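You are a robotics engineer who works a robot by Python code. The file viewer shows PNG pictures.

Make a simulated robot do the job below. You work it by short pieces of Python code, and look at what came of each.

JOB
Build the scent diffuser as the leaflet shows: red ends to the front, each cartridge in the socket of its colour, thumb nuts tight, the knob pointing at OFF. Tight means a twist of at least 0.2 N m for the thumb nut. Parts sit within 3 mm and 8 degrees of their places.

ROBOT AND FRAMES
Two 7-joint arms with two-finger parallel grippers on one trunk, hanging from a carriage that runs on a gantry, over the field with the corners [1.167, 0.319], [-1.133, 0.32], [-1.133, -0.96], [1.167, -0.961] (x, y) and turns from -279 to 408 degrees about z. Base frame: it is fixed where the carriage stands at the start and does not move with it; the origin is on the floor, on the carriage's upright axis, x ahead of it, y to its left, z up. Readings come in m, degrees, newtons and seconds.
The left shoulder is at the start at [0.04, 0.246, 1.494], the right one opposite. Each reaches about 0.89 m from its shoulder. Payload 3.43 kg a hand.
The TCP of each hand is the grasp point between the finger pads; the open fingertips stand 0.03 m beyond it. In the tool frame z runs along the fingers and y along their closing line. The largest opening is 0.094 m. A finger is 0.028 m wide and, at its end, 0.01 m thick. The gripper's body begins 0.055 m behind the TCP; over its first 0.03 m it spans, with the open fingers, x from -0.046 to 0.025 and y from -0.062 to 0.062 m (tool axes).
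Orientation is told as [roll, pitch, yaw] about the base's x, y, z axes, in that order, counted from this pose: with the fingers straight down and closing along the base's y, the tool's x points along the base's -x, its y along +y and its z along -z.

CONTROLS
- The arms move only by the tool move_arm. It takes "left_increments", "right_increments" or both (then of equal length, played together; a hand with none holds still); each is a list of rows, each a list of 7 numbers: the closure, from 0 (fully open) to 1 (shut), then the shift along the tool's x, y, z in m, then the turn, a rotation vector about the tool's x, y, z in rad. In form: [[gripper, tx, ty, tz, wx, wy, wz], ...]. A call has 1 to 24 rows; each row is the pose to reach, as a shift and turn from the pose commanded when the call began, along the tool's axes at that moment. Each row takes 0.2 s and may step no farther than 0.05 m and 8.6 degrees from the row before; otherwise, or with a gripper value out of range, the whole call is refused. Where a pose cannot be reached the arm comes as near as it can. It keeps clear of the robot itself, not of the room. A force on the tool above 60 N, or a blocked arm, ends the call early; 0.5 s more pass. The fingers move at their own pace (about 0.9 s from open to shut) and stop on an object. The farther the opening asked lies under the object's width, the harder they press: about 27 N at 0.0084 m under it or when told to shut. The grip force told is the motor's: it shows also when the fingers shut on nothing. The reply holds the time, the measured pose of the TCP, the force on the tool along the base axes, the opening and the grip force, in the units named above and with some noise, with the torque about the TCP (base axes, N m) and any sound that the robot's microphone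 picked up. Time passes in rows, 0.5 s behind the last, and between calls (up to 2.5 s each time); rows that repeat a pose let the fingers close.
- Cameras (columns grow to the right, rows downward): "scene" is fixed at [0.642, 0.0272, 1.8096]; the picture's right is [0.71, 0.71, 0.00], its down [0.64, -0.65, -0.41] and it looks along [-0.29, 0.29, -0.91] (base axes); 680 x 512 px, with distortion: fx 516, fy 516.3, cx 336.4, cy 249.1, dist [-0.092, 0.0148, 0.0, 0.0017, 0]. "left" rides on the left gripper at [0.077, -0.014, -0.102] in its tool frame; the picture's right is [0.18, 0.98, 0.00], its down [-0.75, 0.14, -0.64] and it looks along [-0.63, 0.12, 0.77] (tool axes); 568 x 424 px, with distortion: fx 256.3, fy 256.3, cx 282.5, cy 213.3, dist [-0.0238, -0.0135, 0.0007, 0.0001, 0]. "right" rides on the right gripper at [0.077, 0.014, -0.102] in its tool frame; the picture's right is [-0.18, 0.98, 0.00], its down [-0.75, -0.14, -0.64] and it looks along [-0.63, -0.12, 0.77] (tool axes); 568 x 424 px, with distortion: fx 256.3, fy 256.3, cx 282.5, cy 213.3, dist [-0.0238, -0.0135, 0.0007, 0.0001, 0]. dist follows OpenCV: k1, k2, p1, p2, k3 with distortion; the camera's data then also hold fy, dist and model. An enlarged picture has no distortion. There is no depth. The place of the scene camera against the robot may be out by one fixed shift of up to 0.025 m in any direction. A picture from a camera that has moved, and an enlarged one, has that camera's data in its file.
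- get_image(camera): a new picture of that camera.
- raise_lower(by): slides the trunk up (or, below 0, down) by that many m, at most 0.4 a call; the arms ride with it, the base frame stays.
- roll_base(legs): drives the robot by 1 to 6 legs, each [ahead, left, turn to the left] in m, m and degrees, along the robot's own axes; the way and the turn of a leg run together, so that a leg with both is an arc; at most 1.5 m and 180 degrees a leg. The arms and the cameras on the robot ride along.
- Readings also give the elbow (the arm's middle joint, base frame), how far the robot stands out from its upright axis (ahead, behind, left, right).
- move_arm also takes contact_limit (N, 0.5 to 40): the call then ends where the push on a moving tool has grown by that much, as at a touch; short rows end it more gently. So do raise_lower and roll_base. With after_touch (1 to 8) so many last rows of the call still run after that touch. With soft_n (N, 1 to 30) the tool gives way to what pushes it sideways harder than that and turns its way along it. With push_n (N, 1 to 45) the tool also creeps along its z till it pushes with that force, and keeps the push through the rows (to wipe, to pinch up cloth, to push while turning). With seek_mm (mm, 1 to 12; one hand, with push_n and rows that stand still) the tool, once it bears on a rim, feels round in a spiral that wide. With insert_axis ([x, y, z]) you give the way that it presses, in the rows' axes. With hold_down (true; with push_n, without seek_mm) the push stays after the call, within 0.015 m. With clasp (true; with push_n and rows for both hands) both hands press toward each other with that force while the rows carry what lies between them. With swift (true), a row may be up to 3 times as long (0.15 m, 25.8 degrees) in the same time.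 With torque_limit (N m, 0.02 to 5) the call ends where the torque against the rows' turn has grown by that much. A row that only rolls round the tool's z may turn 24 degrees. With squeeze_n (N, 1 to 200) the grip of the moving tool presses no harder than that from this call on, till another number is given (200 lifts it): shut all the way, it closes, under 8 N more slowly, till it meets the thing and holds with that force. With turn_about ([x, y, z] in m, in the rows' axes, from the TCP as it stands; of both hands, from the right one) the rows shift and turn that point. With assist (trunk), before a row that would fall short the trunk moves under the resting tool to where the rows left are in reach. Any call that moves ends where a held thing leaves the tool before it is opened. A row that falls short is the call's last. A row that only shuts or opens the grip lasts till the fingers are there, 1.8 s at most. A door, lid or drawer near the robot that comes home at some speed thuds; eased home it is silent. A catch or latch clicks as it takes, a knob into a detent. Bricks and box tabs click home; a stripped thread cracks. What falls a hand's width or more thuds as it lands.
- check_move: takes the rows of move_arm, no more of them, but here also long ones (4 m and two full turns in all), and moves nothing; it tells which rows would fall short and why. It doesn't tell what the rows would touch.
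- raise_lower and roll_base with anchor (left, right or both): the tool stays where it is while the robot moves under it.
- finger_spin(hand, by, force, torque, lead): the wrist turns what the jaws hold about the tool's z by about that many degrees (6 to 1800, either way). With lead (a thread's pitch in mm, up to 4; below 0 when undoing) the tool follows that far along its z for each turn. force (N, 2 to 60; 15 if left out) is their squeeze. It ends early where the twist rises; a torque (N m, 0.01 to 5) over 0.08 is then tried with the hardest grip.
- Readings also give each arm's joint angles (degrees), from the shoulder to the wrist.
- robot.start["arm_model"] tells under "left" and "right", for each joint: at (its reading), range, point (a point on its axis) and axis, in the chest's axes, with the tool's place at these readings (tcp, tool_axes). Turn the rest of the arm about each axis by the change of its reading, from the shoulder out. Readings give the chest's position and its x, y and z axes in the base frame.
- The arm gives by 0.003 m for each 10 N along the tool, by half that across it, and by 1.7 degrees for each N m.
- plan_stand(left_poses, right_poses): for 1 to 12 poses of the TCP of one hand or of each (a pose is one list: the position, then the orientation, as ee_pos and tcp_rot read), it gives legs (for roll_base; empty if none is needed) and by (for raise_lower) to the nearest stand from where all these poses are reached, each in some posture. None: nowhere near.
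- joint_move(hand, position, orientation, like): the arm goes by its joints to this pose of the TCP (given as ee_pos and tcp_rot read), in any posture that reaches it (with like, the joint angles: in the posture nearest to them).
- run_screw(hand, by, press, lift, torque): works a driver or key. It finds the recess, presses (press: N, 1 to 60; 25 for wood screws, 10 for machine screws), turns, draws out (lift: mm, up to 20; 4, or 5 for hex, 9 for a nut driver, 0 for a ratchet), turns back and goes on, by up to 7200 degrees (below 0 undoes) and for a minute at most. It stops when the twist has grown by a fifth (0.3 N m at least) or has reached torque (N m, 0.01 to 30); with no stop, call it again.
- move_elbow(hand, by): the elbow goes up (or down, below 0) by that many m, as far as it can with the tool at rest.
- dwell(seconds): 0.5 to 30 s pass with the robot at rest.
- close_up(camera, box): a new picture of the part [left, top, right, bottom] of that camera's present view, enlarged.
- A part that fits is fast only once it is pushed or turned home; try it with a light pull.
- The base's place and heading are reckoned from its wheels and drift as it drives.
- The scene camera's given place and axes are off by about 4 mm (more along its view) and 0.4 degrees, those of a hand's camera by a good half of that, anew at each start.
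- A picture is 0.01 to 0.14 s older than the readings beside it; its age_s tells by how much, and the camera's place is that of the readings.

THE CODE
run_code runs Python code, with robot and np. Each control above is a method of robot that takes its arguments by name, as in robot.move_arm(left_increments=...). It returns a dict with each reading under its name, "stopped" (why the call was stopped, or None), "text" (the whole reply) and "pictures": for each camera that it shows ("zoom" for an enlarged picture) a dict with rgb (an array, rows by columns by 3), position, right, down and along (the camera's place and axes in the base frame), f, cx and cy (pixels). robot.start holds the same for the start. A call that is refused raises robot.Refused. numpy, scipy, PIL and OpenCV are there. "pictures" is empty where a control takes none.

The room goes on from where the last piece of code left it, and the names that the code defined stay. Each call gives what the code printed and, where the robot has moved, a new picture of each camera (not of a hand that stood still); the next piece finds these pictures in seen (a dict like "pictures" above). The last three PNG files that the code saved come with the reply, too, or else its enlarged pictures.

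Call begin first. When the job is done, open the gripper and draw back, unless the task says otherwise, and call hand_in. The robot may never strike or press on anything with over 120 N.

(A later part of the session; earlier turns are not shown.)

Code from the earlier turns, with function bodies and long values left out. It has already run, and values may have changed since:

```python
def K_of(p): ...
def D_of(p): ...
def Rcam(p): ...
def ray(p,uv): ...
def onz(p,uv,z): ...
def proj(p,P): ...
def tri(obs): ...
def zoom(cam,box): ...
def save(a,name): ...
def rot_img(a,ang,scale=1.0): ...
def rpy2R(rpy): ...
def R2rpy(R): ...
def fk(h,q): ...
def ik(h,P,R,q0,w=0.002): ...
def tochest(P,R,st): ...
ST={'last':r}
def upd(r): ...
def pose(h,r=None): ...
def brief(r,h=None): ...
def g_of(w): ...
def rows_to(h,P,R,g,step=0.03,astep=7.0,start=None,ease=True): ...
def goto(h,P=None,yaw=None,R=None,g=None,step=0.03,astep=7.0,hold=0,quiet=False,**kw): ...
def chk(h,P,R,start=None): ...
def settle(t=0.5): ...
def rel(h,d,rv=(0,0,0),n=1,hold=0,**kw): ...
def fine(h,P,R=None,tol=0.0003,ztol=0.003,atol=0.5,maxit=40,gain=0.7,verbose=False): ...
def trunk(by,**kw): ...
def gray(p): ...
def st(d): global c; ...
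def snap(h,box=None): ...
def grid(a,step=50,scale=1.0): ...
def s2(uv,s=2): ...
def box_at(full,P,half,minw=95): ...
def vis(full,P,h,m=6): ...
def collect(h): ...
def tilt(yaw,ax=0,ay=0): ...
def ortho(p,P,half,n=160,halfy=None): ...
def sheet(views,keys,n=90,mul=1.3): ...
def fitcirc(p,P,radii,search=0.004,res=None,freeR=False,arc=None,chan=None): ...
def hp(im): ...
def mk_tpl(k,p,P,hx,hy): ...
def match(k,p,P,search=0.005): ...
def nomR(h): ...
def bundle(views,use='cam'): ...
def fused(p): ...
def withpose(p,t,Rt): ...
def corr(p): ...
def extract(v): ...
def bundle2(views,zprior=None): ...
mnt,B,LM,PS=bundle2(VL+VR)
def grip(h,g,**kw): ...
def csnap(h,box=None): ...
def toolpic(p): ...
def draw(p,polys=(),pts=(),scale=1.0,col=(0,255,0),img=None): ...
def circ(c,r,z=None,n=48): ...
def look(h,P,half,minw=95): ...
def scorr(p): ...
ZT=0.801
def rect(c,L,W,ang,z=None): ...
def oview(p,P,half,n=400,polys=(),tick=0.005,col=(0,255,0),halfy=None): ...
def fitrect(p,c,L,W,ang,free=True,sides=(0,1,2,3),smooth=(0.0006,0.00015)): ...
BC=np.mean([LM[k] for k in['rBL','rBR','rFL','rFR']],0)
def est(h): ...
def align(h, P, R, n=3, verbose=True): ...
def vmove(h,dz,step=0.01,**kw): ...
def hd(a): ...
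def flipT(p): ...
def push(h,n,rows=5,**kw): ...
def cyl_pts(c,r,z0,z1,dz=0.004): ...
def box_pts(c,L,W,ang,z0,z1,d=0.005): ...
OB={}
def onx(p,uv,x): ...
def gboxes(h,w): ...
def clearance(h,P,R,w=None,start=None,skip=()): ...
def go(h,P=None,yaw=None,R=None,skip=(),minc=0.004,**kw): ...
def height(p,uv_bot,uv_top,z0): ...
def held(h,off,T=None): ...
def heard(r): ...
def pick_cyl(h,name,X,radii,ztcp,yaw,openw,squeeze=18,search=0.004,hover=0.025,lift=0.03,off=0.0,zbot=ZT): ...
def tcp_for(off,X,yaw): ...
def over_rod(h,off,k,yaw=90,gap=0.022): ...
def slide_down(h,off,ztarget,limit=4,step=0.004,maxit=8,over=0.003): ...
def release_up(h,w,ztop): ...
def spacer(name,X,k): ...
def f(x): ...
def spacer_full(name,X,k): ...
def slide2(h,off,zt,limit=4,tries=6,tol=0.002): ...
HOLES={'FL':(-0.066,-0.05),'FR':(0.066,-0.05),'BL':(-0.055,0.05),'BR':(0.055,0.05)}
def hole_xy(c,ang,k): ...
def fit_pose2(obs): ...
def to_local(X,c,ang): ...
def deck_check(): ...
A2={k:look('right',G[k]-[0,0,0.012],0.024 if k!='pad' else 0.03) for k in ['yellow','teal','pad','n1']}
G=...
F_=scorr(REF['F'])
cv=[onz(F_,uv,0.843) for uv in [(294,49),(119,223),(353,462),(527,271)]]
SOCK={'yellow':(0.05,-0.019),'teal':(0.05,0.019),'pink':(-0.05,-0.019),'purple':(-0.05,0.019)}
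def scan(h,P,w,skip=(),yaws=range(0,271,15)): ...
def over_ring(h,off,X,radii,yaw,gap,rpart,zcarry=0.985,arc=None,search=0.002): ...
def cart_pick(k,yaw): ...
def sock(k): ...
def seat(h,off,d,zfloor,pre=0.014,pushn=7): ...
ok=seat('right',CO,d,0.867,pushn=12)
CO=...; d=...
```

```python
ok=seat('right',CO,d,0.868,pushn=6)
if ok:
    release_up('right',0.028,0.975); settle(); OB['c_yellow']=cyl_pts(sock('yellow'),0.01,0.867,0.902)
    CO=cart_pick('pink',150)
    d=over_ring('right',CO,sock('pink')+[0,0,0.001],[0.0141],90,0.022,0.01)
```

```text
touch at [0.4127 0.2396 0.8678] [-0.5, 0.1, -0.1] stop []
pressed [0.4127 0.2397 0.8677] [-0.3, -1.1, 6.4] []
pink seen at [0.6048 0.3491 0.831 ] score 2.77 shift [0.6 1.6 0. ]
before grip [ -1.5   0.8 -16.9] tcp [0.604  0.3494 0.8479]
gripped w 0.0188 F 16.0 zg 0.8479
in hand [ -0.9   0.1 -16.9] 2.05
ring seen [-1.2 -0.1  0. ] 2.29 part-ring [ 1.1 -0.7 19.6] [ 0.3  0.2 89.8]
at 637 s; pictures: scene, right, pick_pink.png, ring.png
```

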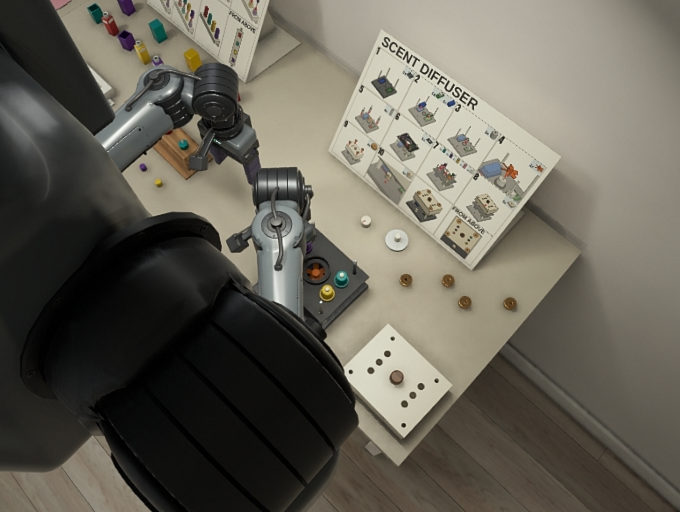

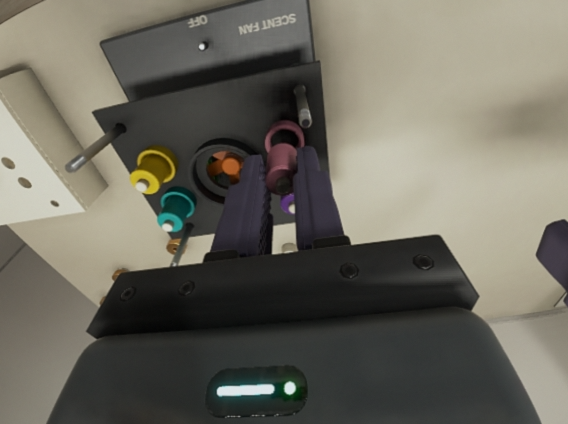

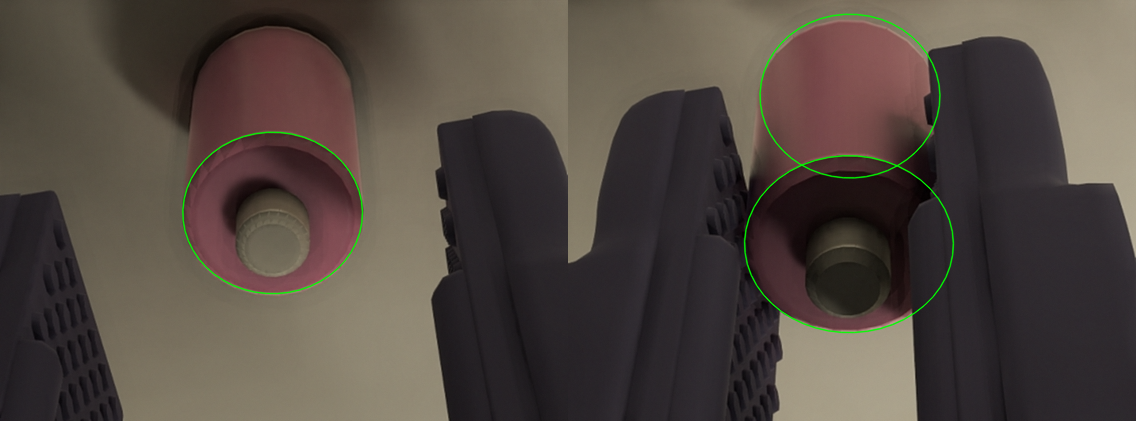

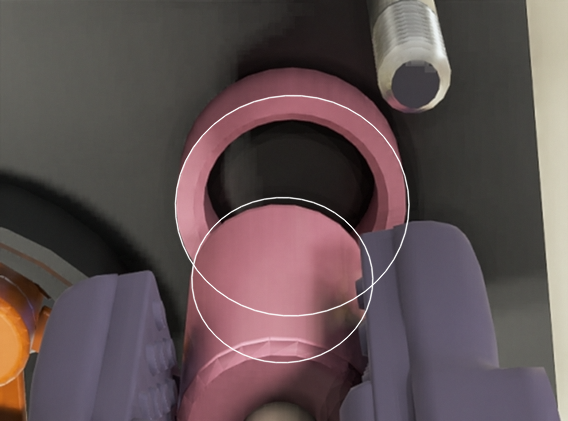

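```python
ok=seat('right',CO,d,0.868,pushn=6)
assert ok
release_up('right',0.028,0.975); settle(); OB['c_pink']=cyl_pts(sock('pink'),0.01,0.867,0.902)
go('right',[0.415,0.42,0.97],yaw=90,g=g_of(0.036),quiet=True)
go('right',[0.415,0.4447,0.93],yaw=90,quiet=True)
trunk(-0.06,anchor='right'); print(ST['last']['chest position'],ST['last']['left_ee_pos'])
PO=pick_cyl('right','pad',[0.415,0.4447,0.806],[0.0233],0.843,90,0.036,search=0.003)
vmove('right',0.04,step=0.02); trunk(0.06)
d=over_ring('right',PO,[BC[0],BC[1],0.879],[0.029],90,0.03,0.024,arc=(190,350))
```

```text
touch at [0.3137 0.2404 0.8682] [-1.1, 0.6, -1.2] stop []
pressed [0.3136 0.2406 0.8686] [0.1, -1.5, 5.9] []
[0.3405, -0.0432, 1.4565] [0.1314, 0.2795, 0.9218]
pad seen at [0.4163 0.4447 0.806 ] score 1.84 shift [1.3 0.  0. ]
before grip [ -0.3   0.7 -36.6] tcp [0.4157 0.4441 0.8426]
gripped w 0.0118 F 15.8 zg 0.8427
in hand [ -1.3   0.6 -36.7] 1.71
ring seen [0.7 1.4 0. ] 2.06 part-ring [ 0.2  0.6 30.4] [-0.1 -0.1 89.9]
at 666 s; pictures: scene, right, pick_pad.png, ring.png
```

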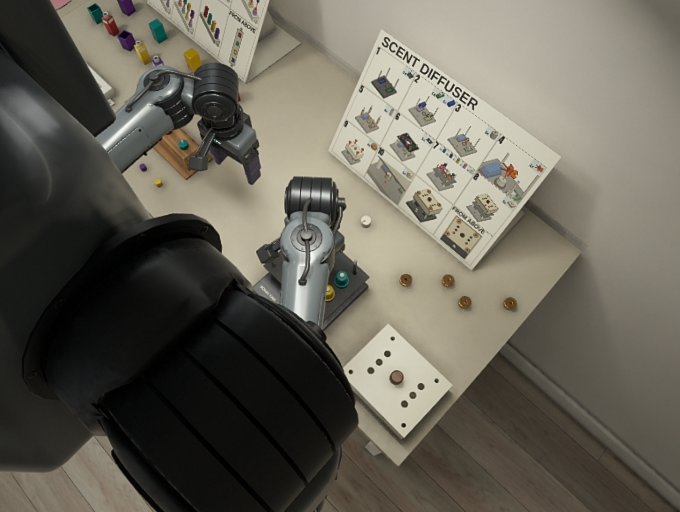

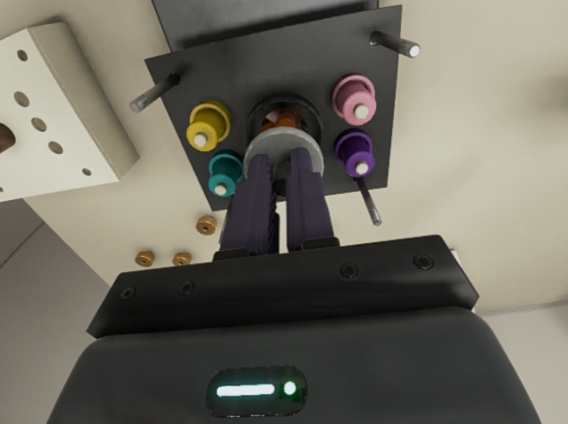

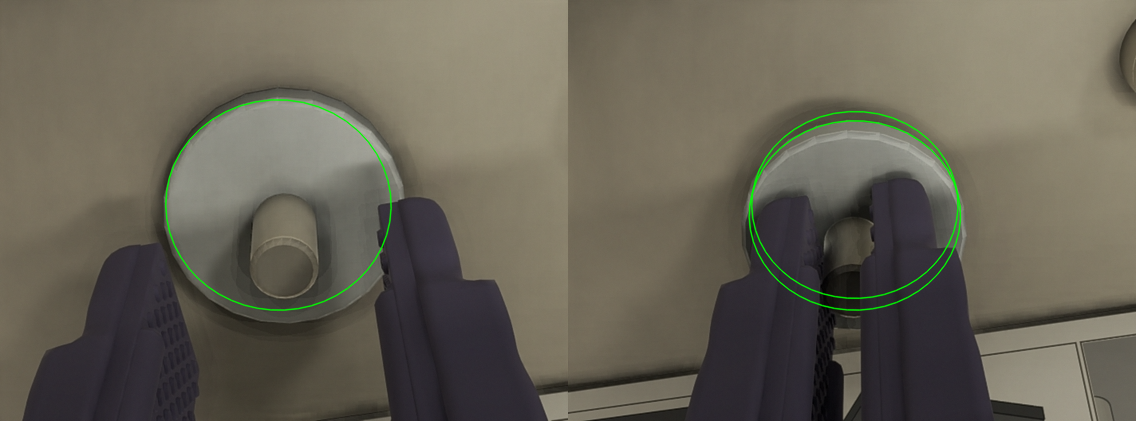

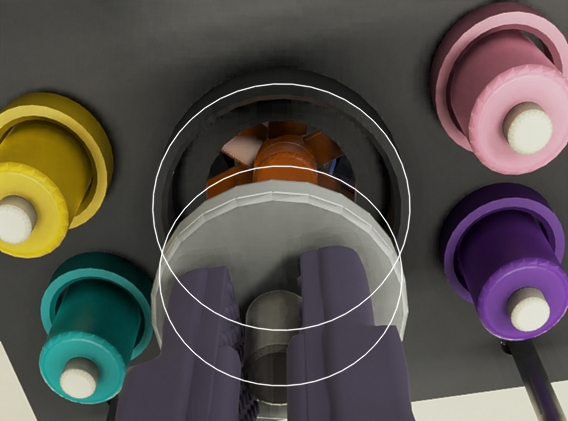

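```python
zg=0.8427
print(fitcirc(A2['pad'],[0.415,0.4447,0.8055],[0.0248],search=0.002,freeR=True))
p=flipT(snap('right',[226,112,342,198]))
for z in (0.805-zg,0.801-zg):
    print(z,fitcirc(p,[0.002,0,z],[0.0248],search=0.003,arc=(100,260),freeR=True))
q=look('right',[BC[0],BC[1],0.879],0.03)
save(draw(p,[circ([0.002,0,0.805-zg],0.025),circ([0.002,0,0.801-zg],0.025),circ([0.002,0,0.806-zg],0.007),circ([0.002,0,0.826-zg],0.007)],scale=1.6),'a.png')
save(draw(q,[circ([BC[0],BC[1],0.868],0.0295),circ([BC[0],BC[1],0.878],0.0295),circ([BC[0],BC[1],0.877],0.026)],scale=1.6,col=(255,255,255)),'b.png')
```

```text
(array([0.414 , 0.4456, 0.8055]), array([0.0251]), np.float64(4.150112419939187))
-0.037699999999999956 (array([ 0.    ,  0.0002, -0.0377]), array([0.0243]), np.float64(6.966958238504937))
-0.04169999999999996 (array([ 0.0022, -0.0002, -0.0417]), array([0.025]), np.float64(6.916016496233162))
at 666 s; pictures: a.png, b.png
```

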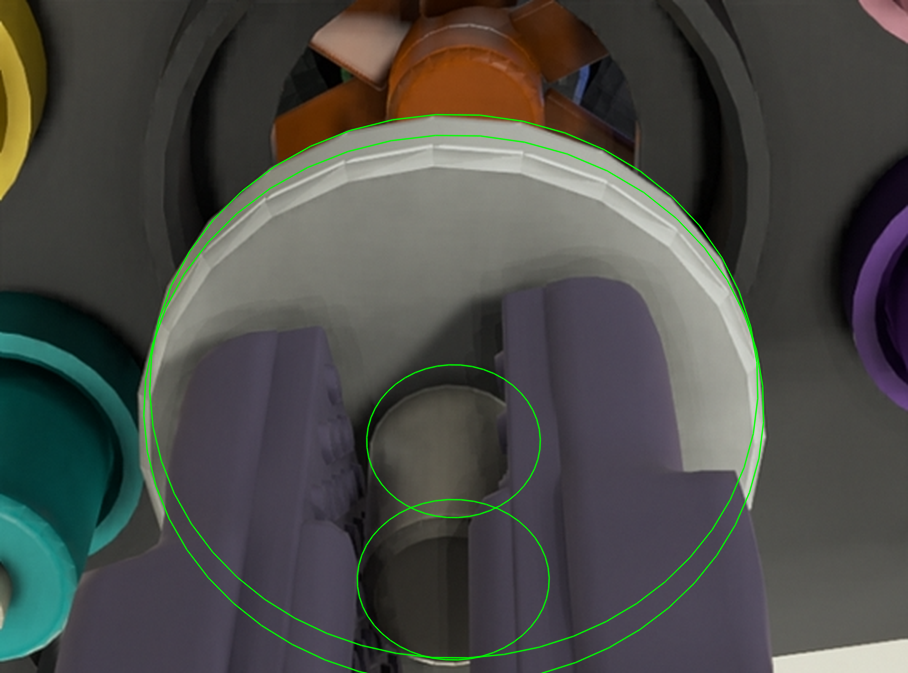

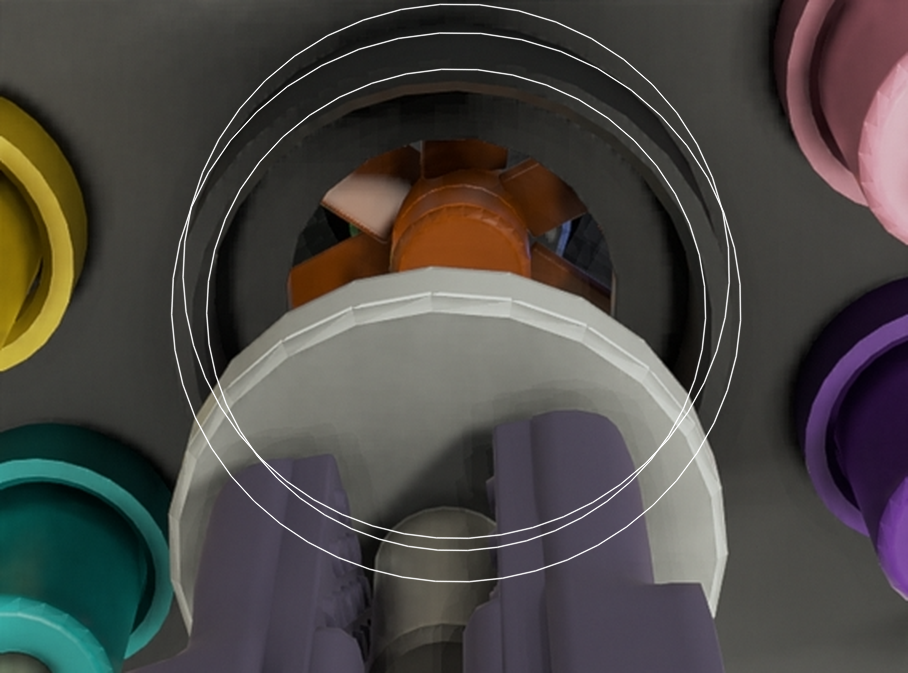

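```python
PO=np.array([0.0017,-0.0002,ZT-zg])
rel('right',[-0.001,-0.0033,-0.022],n=5,hold=1,contact_limit=3)
q=look('right',[BC[0],BC[1]-0.005,0.879],0.028); hb=held('right',PO,q['T'])
cs=[]
for k in ('yellow','pink'):
    X=sock(k)+[0,0,0.001]; pp=look('right',X,0.018); c,_,s=fitcirc(pp,X,[0.0141],search=0.003,arc=(190,350)); cs.append(c-X); print(k,((c-X)*1000).round(1),s)
cr=np.array([BC[0],BC[1],0.878])+np.mean(cs,0); print('pad-ring',((hb-cr)*1000).round(1))
a=draw(q,[circ(cr,0.0293),circ(cr,0.0258,0.877)],scale=1.6,col=(255,255,255)); save(draw(q,[circ(hb,0.0245)],scale=1.6,img=a),'a.png')
```

```text
yellow [-0.2  0.8  0. ] 4.942985862109415
pink [0.1 1.5 0. ] 5.528193912641378
pad-ring [0.2 1.1 9.2]
at 668 s; pictures: scene, right, a.png
```

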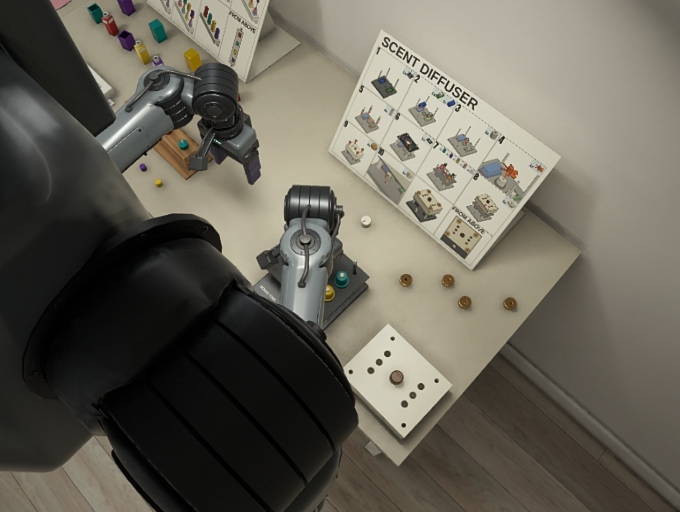

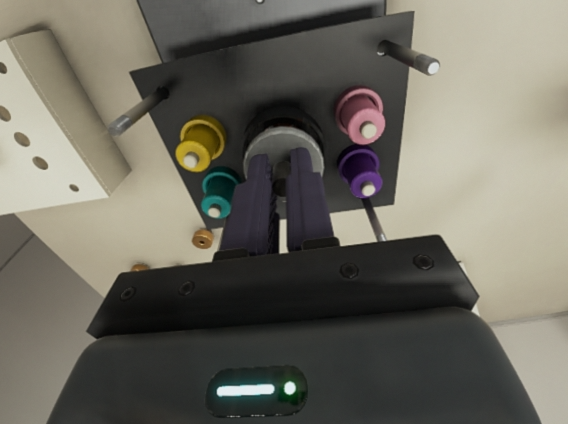

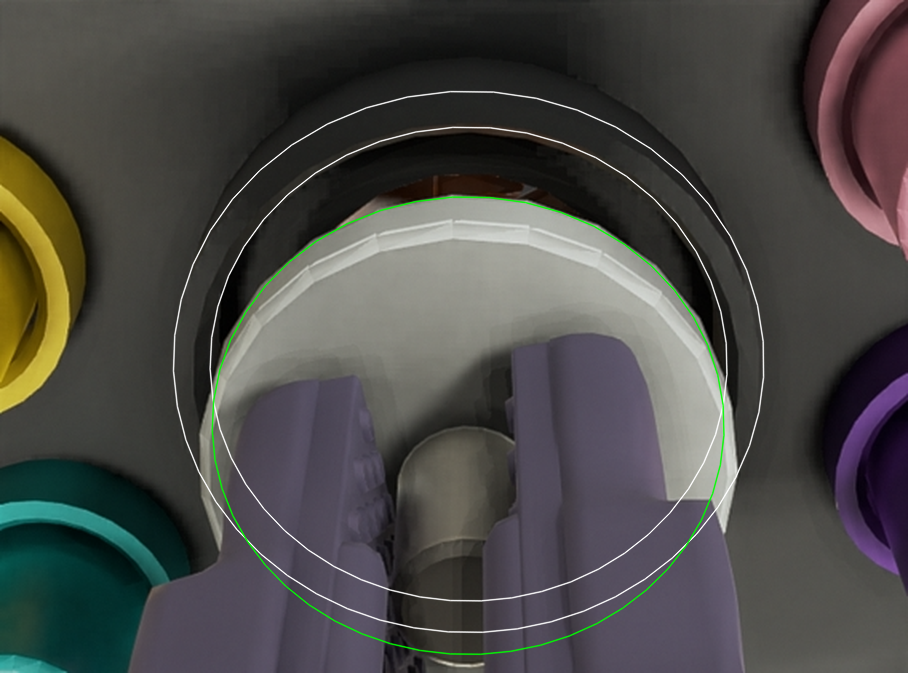

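```python
ok=seat('right',PO,np.array([-0.0002,-0.0011,0]),0.868,pre=0.005,pushn=5)
assert ok
release_up('right',0.024,0.975); settle(); OB['c_pad']=cyl_pts(BC,0.007,0.867,0.895)
grip('right',0); q=look('right',[BC[0],BC[1],0.88],0.07); save(grid(q['rgb'],scale=1.4),'a.png')
CVC=np.mean(cv,0)
go('right',[CVC[0],CVC[1]+0.0,0.975],yaw=90,quiet=True); settle(); C1=look('right',CVC,0.09)
go('right',[CVC[0]-0.02,CVC[1]-0.06,0.95],yaw=90,quiet=True); settle(); C3=look('right',CVC-[0,0.03,0.01],0.09)
go('right',[CVC[0]+0.01,CVC[1],0.975],yaw=180,quiet=True); settle(); C2=look('right',CVC,0.09)
save(np.hstack([C1['rgb'],C2['rgb'],C3['rgb']]),'b.png')
```

```text
touch at [0.3621 0.2602 0.8682] [0.2, -0.3, -0.2] stop []
pressed [0.3621 0.2603 0.8682] [0.9, -1.5, 2.1] []
at 689 s; pictures: scene, right, a.png, b.png
```

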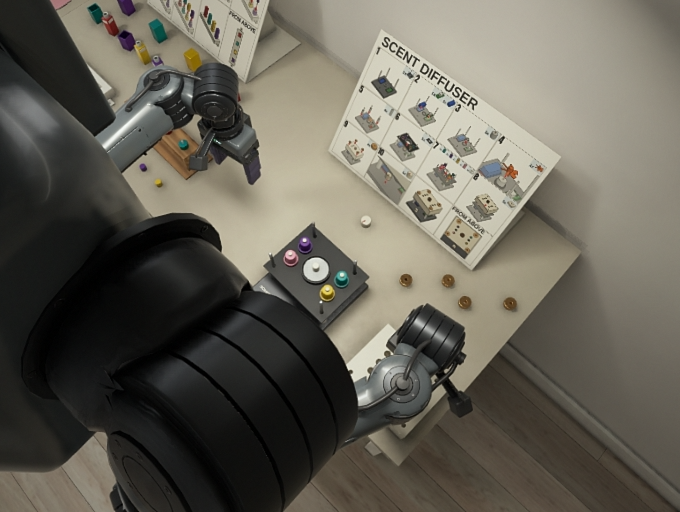

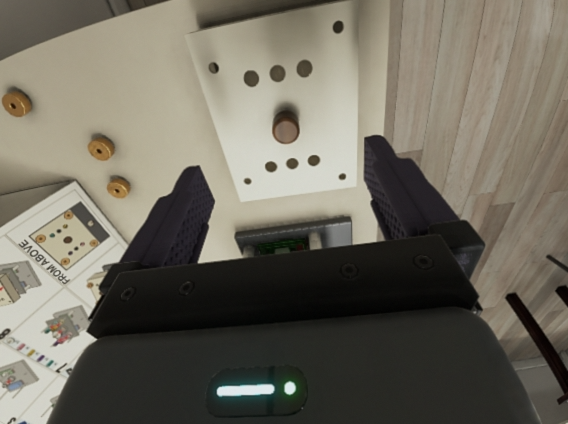

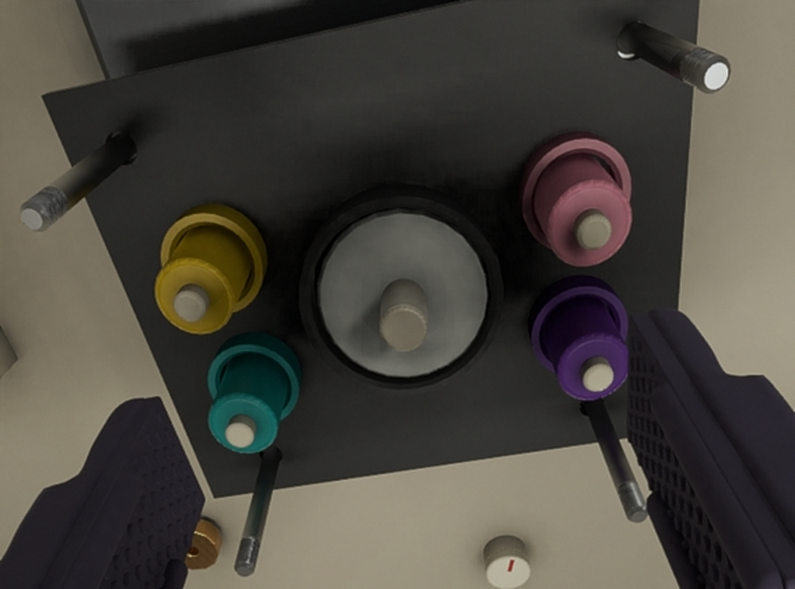

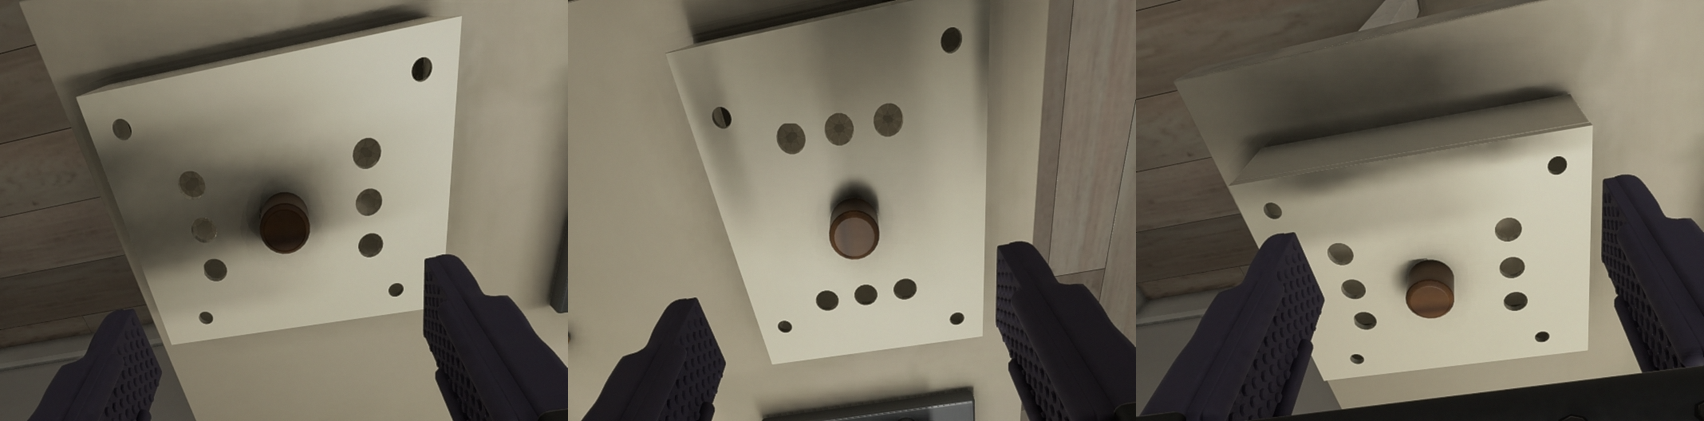

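```python
o=568;o2=1136
pts={'FL':[(C1,(422,69)),(C2,(957-o,318)),(C3,(1557-o2,165)),(F_,(160,221))],'FR':[(C1,(122,129)),(C2,(951-o,40)),(C3,(1272-o2,210)),(F_,(351,417))],
'BL':[(C1,(396,289)),(C2,(785-o,326)),(C3,(1542-o2,336)),(F_,(310,102))],'BR':[(C1,(206,317)),(C2,(722-o,117)),(C3,(1357-o2,358)),(F_,(469,255))],
'knob':[(C1,(285,229)),(C2,(854-o,234)),(C3,(1430-o2,298)),(F_,(326,239))],'cFL':[(C1,(461,17)),(C2,(982-o,336)),(C3,(1592-o2,126)),(F_,(119,223))]}
CX={}
for k,v in pts.items(): CX[k],e=tri(v); print(k,CX[k],e)
print('h',height(C3,(1568-o2,94),(1592-o2,126),ZT))
zc=np.mean([CX[k][2] for k in HOLES]); print(zc)
for q in (C1,C2):
    ob={k:fitcirc(q,[*CX[k][:2],zc],[0.0042],search=0.002,freeR=True) for k in HOLES}; print([round(float(v[1][0]),4) for v in ob.values()],fit_pose2({k:v[0] for k,v in ob.items()}))
    print(fitcirc(q,CX['knob'],[0.0115],search=0.002,freeR=True))
```

```text
FL [0.5415 0.1707 0.8482] [0.0008, 0.0003, 0.001, 0.0004]
FR [0.6735 0.1679 0.8483] [0.0005, 0.0001, 0.001, 0.0005]
BL [0.5545 0.2704 0.8477] [0.0008, 0.0001, 0.0009, 0.0001]
BR [0.6647 0.2683 0.8473] [0.0005, 0.0002, 0.0009, 0.0004]
knob [0.6085 0.2197 0.8646] [0.0007, 0.0004, 0.0009, 0.0006]
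cFL [0.527  0.1562 0.849 ] [0.001, 0.0003, 0.0007, 0.0007]
h 0.04976940859749612
0.8478561562351272
[0.0042, 0.0042, 0.0041, 0.0041] (array([0.6082, 0.2197]), np.float64(-1.2149468674135628), array([[ 0.28,  0.14],
       [-0.24,  0.14],
       [ 0.17, -0.12],
       [-0.2 , -0.15]]))
(array([0.6083, 0.2201, 0.8646]), array([0.012]), np.float64(3.0674860630163114))
[0.0041, 0.0042, 0.0041, 0.0042] (array([0.6084, 0.2194]), np.float64(-1.2033462722912276), array([[ 0.11,  0.16],
       [-0.09,  0.2 ],
       [ 0.08, -0.14],
       [-0.1 , -0.21]]))
(array([0.608 , 0.2195, 0.8646]), array([0.012]), np.float64(3.7250952319271113))
at 689 s; pictures: none, as the robot has not moved
```

```python
CC=np.array([0.6083,0.2195,0.848]); ya=178.8
go('right',[CC[0],CC[1],0.91],yaw=ya,g=g_of(0.042),quiet=True,step=0.015,skip=('coverknob',))
align('right',[CC[0],CC[1],0.903],rpy2R([0,0,ya]),n=2)
obs={}
for k in ('FR','BR'):
    X=hole_xy(CC,-1.2,k); p=look('right',X,0.008); obs[k],_,s=fitcirc(p,X,[0.0041],search=0.003); print(k,obs[k]-X,s)
c,th,e=fit_pose2(obs); t,Rt=p['T']; print(c,th,e,t)
r=rel('right',np.array([c[0],c[1],0.8805])-t,n=8,hold=1,contact_limit=3); brief(r,'right'); print(est('right')[0])
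assert not r['stopped']
r=grip('right',1.0,squeeze_n=200); brief(r,'right'); zg=est('right')[0][2]; print(zg)
OB.pop('cover');OB.pop('coverknob')
r=vmove('right',0.02,step=0.004); brief(r,'right')
def cover_in_hand():
    zd=0.848-zg; full=flipT(snap('right')); obs={}; ims=[]
    for k in HOLES:
        X=hole_xy([0,0,zd],180,k); p=flipT(snap('right',box_at(full,X,0.008))); obs[k],rr,s=fitcirc(p,X,[0.0041],search=0.003); print(k,((obs[k]-X)*1000).round(1),round(s,1))
        ims.append(oview(p,X,0.008,200,[circ(obs[k],0.0041)]))
    vs={}
    for s_ in (1,-1):
        X=np.array([s_*0.046,0,zd]); p=flipT(snap('right',box_at(full,X,0.012))); c,rr,s=fitcirc(p,X,[0.006],search=0.004,freeR=True); print('vent',s_,(c*1000).round(1),rr,round(s,1)); ims.append(oview(p,X,0.01,200,[circ(c,rr[0])]))
    save(np.hstack(ims),'a.png'); return obs
obs=cover_in_hand(); print(fit_pose2({k:obs[k] for k in ('FR','BR')}))
for q in (C1,C2): print([(to_local(fitcirc(q,CC+s_*0.046*hd(-1.2),[0.006],search=0.004,freeR=True)[0],CC,-1.2)*1000).round(1) for s_ in (-1,1)])
```

```text
align err [-0.3  0.6  0.8] [ -0.1  -0.3 178.7]
FR [ 0.0002 -0.0001  0.    ] 2.3390166337407896
BR [-0.0001  0.0001  0.    ] 4.2410700043507275
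[0.6083 0.2193] -1.0201135953655192 [[-0.01  0.09]
 [ 0.01 -0.09]] [0.608  0.2201 0.9038]
right p [0.6097, 0.2194, 0.8799] rot [-0.1, -0.2, 178.7] F [-0.2, -0.5, -0.5] T [0.02, 0.0, -0.01] w 0.0418 gf 0.1 q [-27.0, 1.8, 7.1, 100.7, -17.5, -73.2, -74.8]
  TXT: right joints allow a turn about the tool's z of: [70.0, -190.0]
[0.6087 0.219  0.8799]
right p [0.6098, 0.2193, 0.88] rot [-0.2, -0.2, 178.7] F [0.2, 0.3, 0.4] T [0.0, -0.01, 0.0] w 0.0234 gf 27.0 q [-27.0, 1.8, 7.1, 100.7, -17.5, -73.2, -74.8]
  TXT: right joints allow a turn about the tool's z of: [70.0, -190.0]
0.8799553390114774
right p [0.6097, 0.2198, 0.8998] rot [-0.1, -0.2, 178.7] F [0.7, -0.4, -2.2] T [-0.02, 0.01, -0.03] w 0.0234 gf 27.2 q [-27.8, 0.3, 8.8, 104.8, -19.4, -76.4, -74.9]
  TXT: right joints allow a turn about the tool's z of: [90.0, -190.0]
FL [1.1 0.4 0. ] 5.3
FR [-0.  0.  0.] 1.5
BL [-2.9 -2.1  0. ] 0.5
BR [ 0.4 -0.9  0. ] 3.7
vent 1 [ 43.8  -0.6 -32. ] [0.0058] 2.5
vent -1 [-42.3  -0.2 -32. ] [0.006] 2.0
(array([ 0.0002, -0.0003]), np.float64(-179.84014397915232), array([[ 0.05, -0.45],
       [-0.05,  0.45]]))
[array([-42.2,   0.2]), array([42.4,  0.2])]
[array([-41.9,  -0.1]), array([42.1, -0.1])]
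at 697 s; pictures: scene, right, a.png
```

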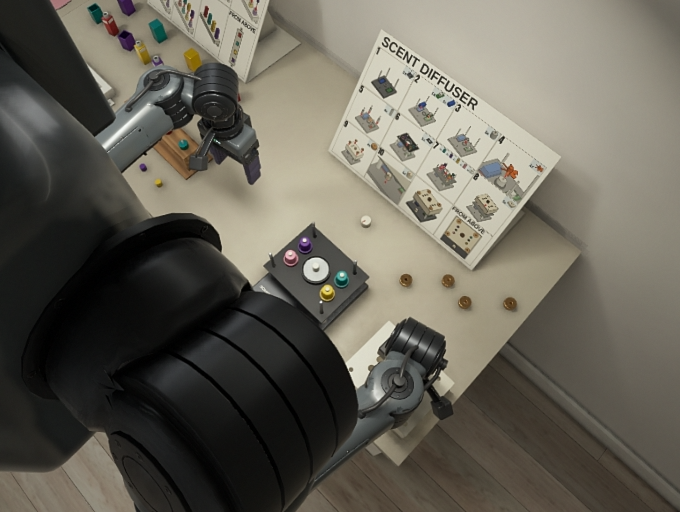

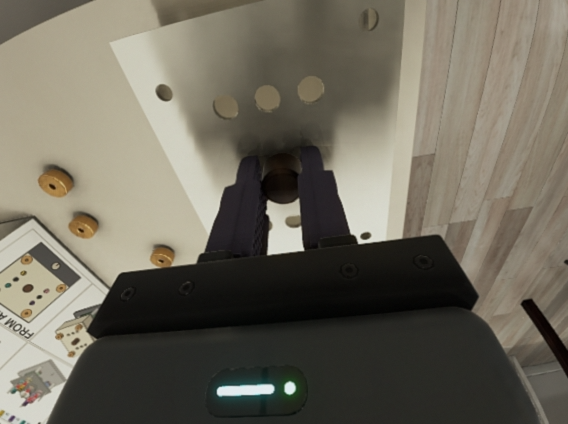

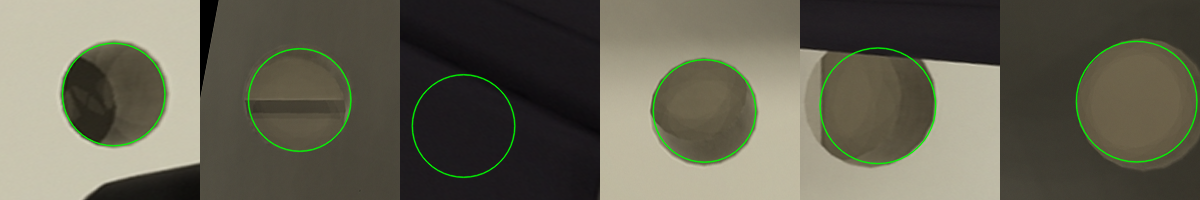

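```python
CVO=np.array([0.0,-0.0002,ZT-zg]); CVT=np.array([0.0,-0.0002,0.849-zg]); yc=179.75
go('right',[0.606,0.225,1.02],yaw=179,quiet=True,step=0.012)
go('right',[BC[0],BC[1],1.02],yaw=yc,quiet=True,step=0.012)
P=tcp_for(CVO,[BC[0],BC[1],0.935],yc); align('right',P,rpy2R([0,0,yc]),n=2)
r=vmove('right',-0.044,step=0.003,contact_limit=3); brief(r,'right')
P=tcp_for(CVT,[BC[0],BC[1],0.9277+0.007],yc)
if not r['stopped']: align('right',P,rpy2R([0,0,yc]),n=2)
def cover_check(keys=('FR','BR')):
    ims=[];out={}
    for k in keys:
        X=LM['r'+k]; p=look('right',X,0.008); c,_,s=fitcirc(p,X,[0.002],search=0.002)
        hb=held('right',hole_xy(CVT,180.17,k),p['T']); out[k]=c-hb; print(k,'rod-hole',((c-hb)*1000).round(1),round(s,1))
        im=oview(p,X,0.008,300,[circ(c,0.002),circ(hb,0.0042)]); ims.append(im)
    save(np.hstack(ims),'a.png'); return out
o_=cover_check()
```

```text
align err [ 0.5 -0.5  0.7] [  0.   -0.3 179.9]
right p [0.3626, 0.2595, 0.9699] rot [0.0, -0.3, 179.9] F [-0.1, 0.1, -1.5] T [0.04, -0.04, 0.0] w 0.0234 gf 27.3 q [-8.6, 4.3, -33.0, 102.2, -18.4, -92.6, -35.7]
  TXT: right joints allow a turn about the tool's z of: [280.0, -180.0]
align err [-0.9  0.2  0.3] [  0.1  -0.2 179.4]
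FR rod-hole [ 0.6 -1.  -7.1] 4.0
BR rod-hole [-0.1 -0.3 -7. ] 2.6
at 710 s; pictures: scene, right, a.png
```

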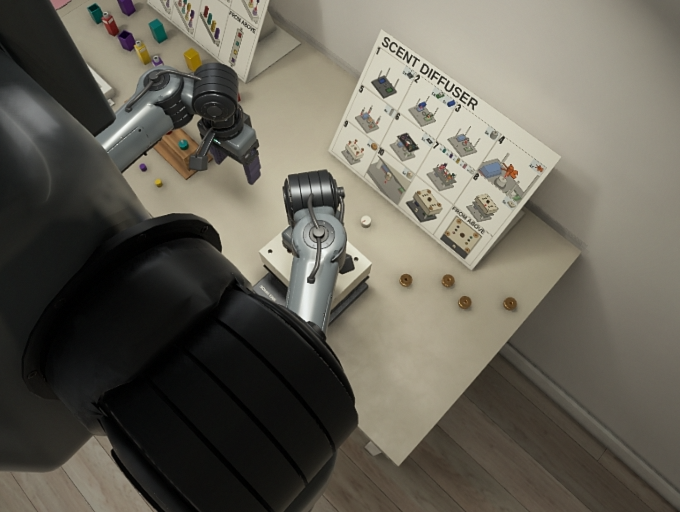

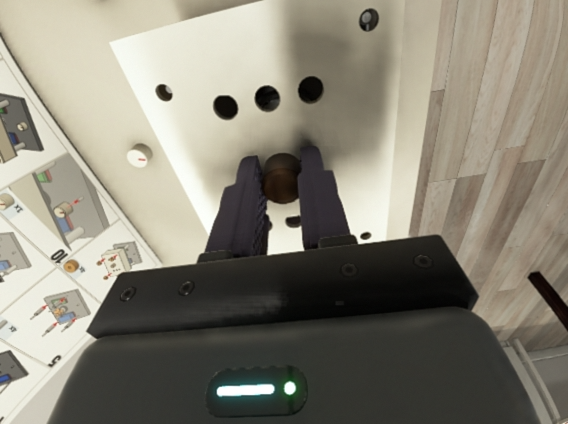

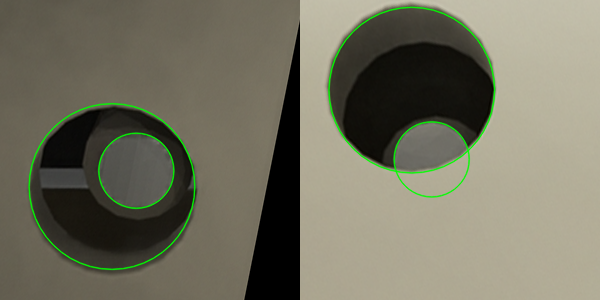

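```python
rel('right',[0.00025,-0.001,-0.002],rv=[0,0,np.radians(0.35)],n=2,hold=1,contact_limit=3)
o_=cover_check(); d=np.mean(list(o_.values()),0)
if np.hypot(d[0],d[1])>0.0006: rel('right',[d[0]*0.8,d[1]*0.8,0],hold=1)
r=vmove('right',-0.012,step=0.001,contact_limit=3); brief(r,'right'); print(held('right',CVO))
if not r['stopped']:
    r,hb=slide2('right',CVO,0.868)
```

```text
FR rod-hole [-0.7  0.5 -4. ] 3.6
BR rod-hole [-0.7 -0.1 -3.8] 5.7
right p [0.3625, 0.2586, 0.9516] rot [0.1, -0.2, 179.9] F [-0.2, 0.4, -1.6] T [0.01, 0.0, -0.06] w 0.0234 gf 26.7 q [-7.7, 5.1, -34.2, 98.9, -18.0, -89.6, -34.8]
  TXT: right joints allow a turn about the tool's z of: [290.0, -190.0]
[0.3616 0.2585 0.8727]
 bottom [0.3616 0.2583 0.8666] F [-0.5, 0.3, -1.9] stop []
at 716 s; pictures: scene, right, a.png
```

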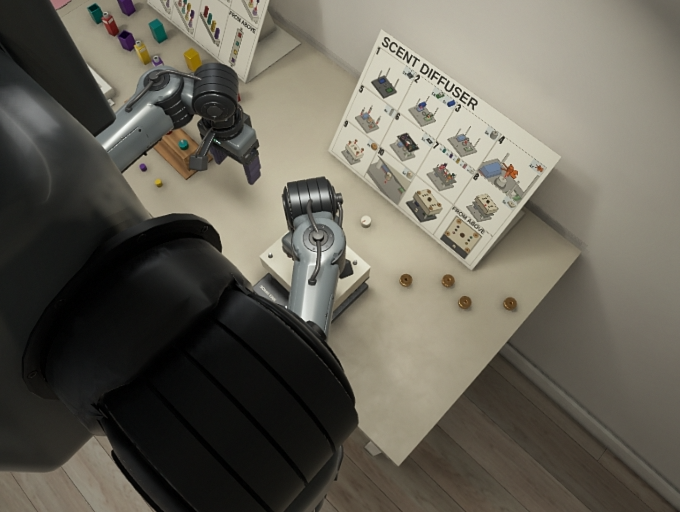

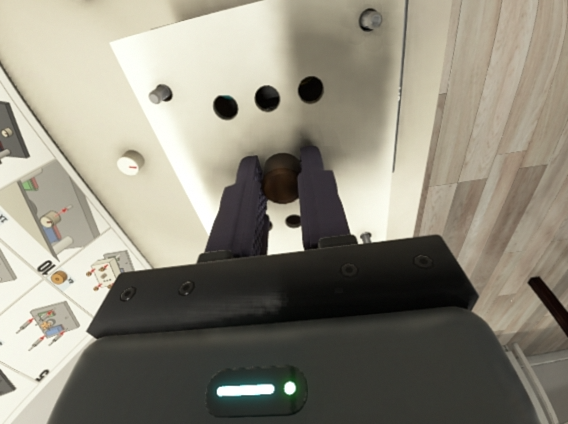

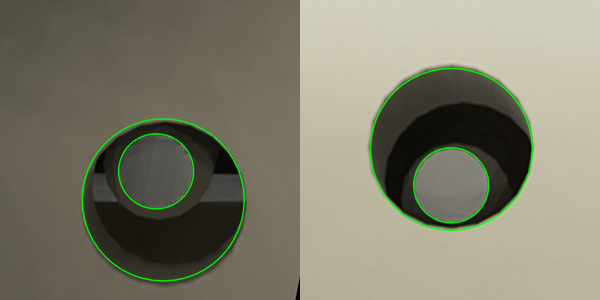

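```python
r=push('right',5); brief(r,'right'); print(held('right',CVO)); vmove('right',0.001)
release_up('right',0.04,1.0)
for k in list(OB):
    if k.startswith('c_') or k.startswith('s_'): OB.pop(k)
OB['cover']=box_pts(BC,0.162,0.132,0,0.868,0.916); OB['coverknob']=cyl_pts(BC,0.013,0.916,0.934)
go('right',[0.55,0.33,0.99],yaw=120,quiet=True)
go('left',[0.17,0.26,0.93],yaw=20,quiet=True)
go('left',[0.19,0.26,0.90],R=tilt(0,0,20),quiet=True); settle()
q=look('left',[0.29,0.26,0.875],0.07); save(draw(q,[np.array([[0.2812,0.19,z],[0.2812,0.33,z]]) for z in (0.817,0.864,0.868,0.916)],scale=1.8),'a.png')
```

```text
right p [0.3627, 0.2598, 0.9446] rot [-0.1, -0.2, 180.0] F [-0.7, -1.2, 3.8] T [0.1, -0.1, -0.06] w 0.0234 gf 27.1 q [-7.2, 5.5, -34.9, 97.9, -17.8, -88.7, -34.3]
  TXT: right joints allow a turn about the tool's z of: [300.0, -200.0]
[0.3619 0.2585 0.8665]
at 728 s; pictures: scene, right, left, a.png
```

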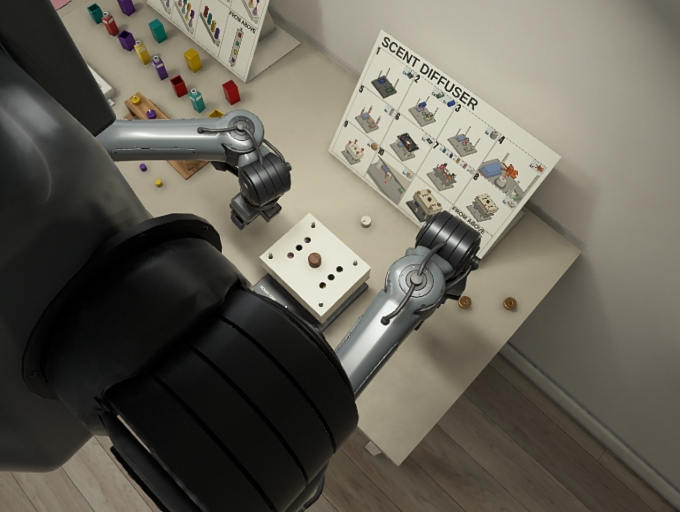

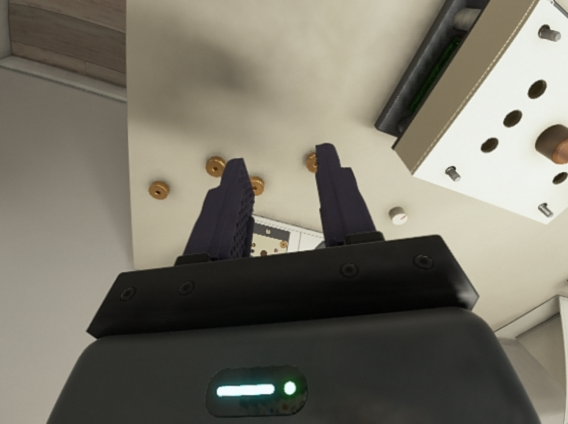

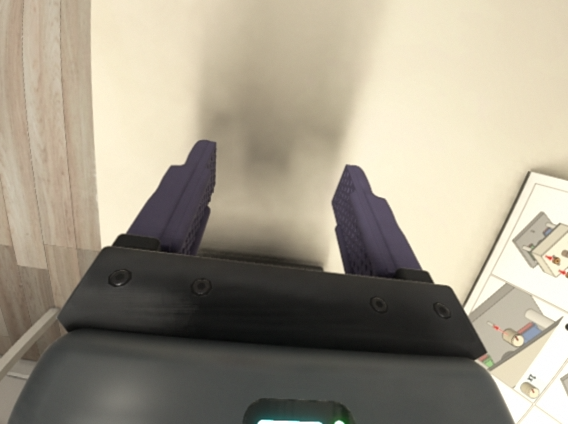

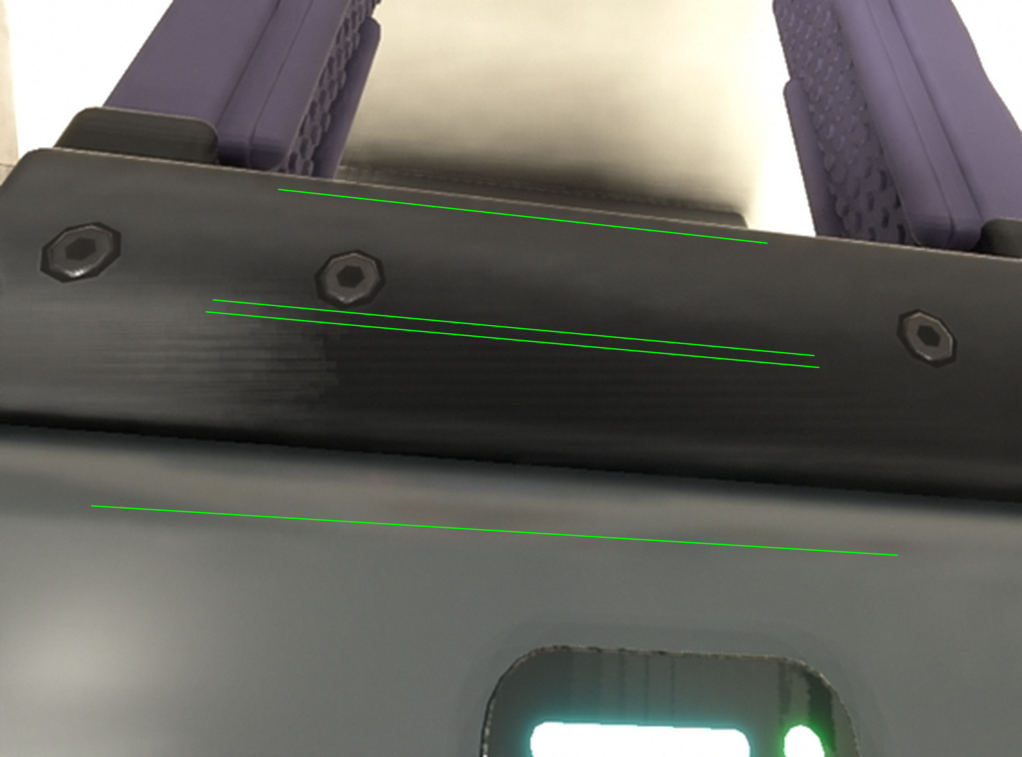

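```python
go('left',[0.17,0.26,0.91],R=tilt(0,0,-40),quiet=True); settle()
q=look('left',[0.29,0.26,0.875],0.07); save(draw(q,[np.array([[0.2812,0.17,z],[0.2812,0.19,z]]) for z in (0.817,0.863,0.867,0.915)],scale=2),'a.png')
```

```text
at 730 s; pictures: scene, left, a.png
```

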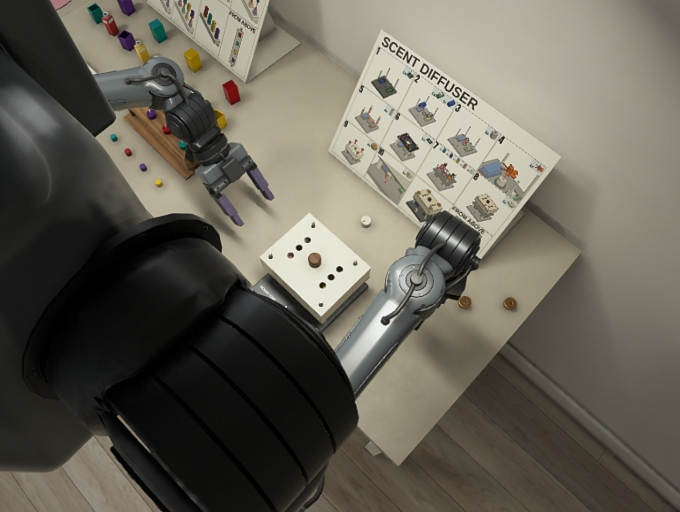

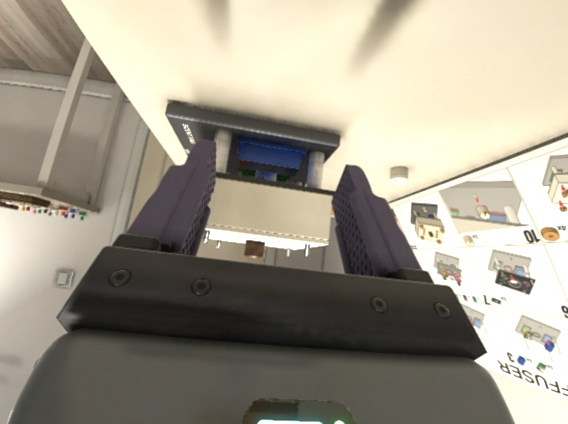

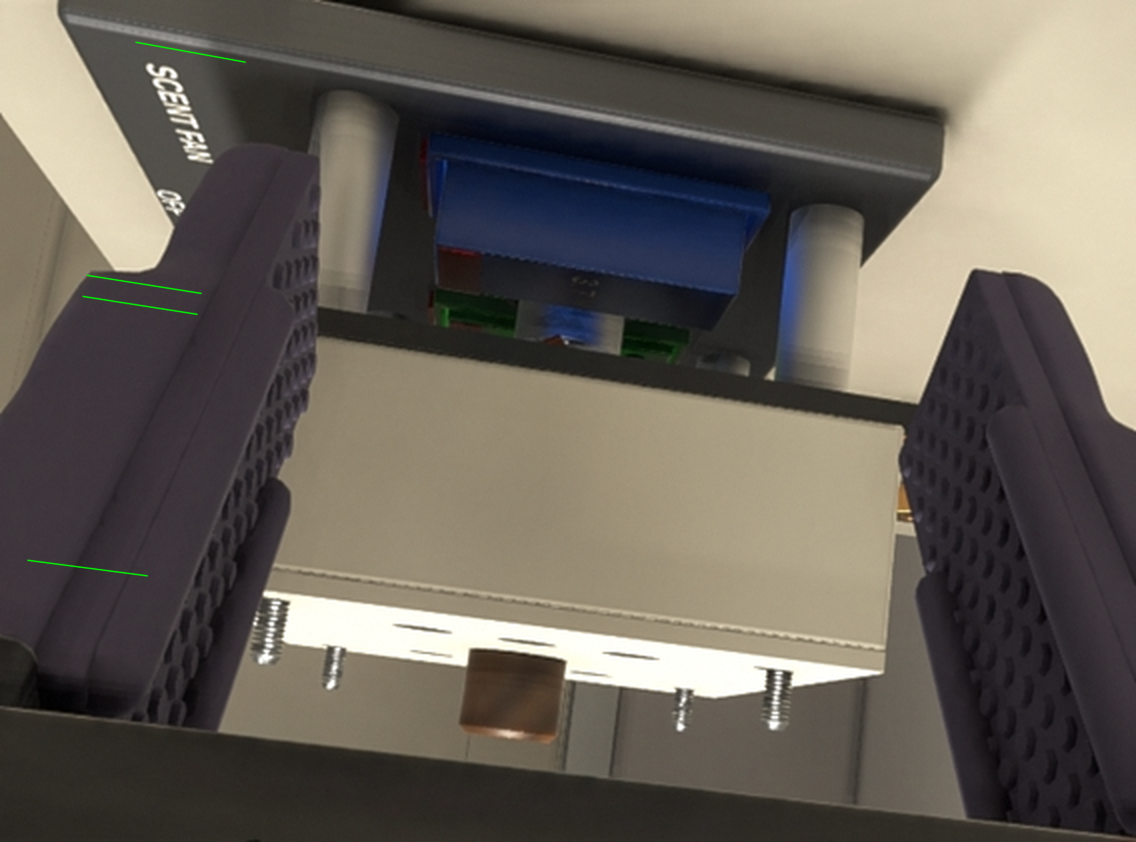

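```python
q=look('left',LM['rBL']-[0,0,0.006],0.008); save(rot_img(draw(q,[circ(LM['rBL'],0.002),circ(LM['rBL'],0.0042,0.915)],scale=1.0)[110:310,184:384],180,3),'a.png')
trunk(-0.04,anchor='both'); print(ST['last']['chest position'])
X=np.array([0.4888,0.389,0.812])
print(scan('right',[X[0],X[1],0.8335],0.044,('n1',),yaws=range(45,200,15)))
go('right',[X[0],X[1],0.93],yaw=90,g=g_of(0.044),quiet=True,skip=('n1',))
go('right',[X[0]+0.005,X[1]+0.005,0.88],yaw=90,quiet=True,skip=('n1',)); settle()
p=look('right',X,0.018)
for z in (0.811,0.813): print(fitcirc(p,[X[0],X[1],z],[0.0122,0.004],search=0.003,freeR=True))
save(oview(p,X,0.018,600,[circ(X,0.013,ZT),circ(X,0.013),circ(X,0.004)]),'b.png')
```

```text
[0.3409, -0.0423, 1.4849]
[(45, 0, 'rBR'), (60, 0, 'rBR'), (75, 2, 'cover'), (90, 7, 'cover'), (105, 4, 'cover'), (120, 6, 'cover'), (135, 12, 'cover'), (150, 12, 'cover'), (165, 8, 'cover'), (180, 2, 'cover'), (195, 3, 'cover')]
(array([0.4893, 0.391 , 0.811 ]), array([0.0125, 0.0036]), np.float64(5.23442244464105))
(array([0.4894, 0.39  , 0.813 ]), array([0.0122, 0.0041]), np.float64(4.265945809946363))
at 734 s; pictures: scene, right, a.png, b.png
```

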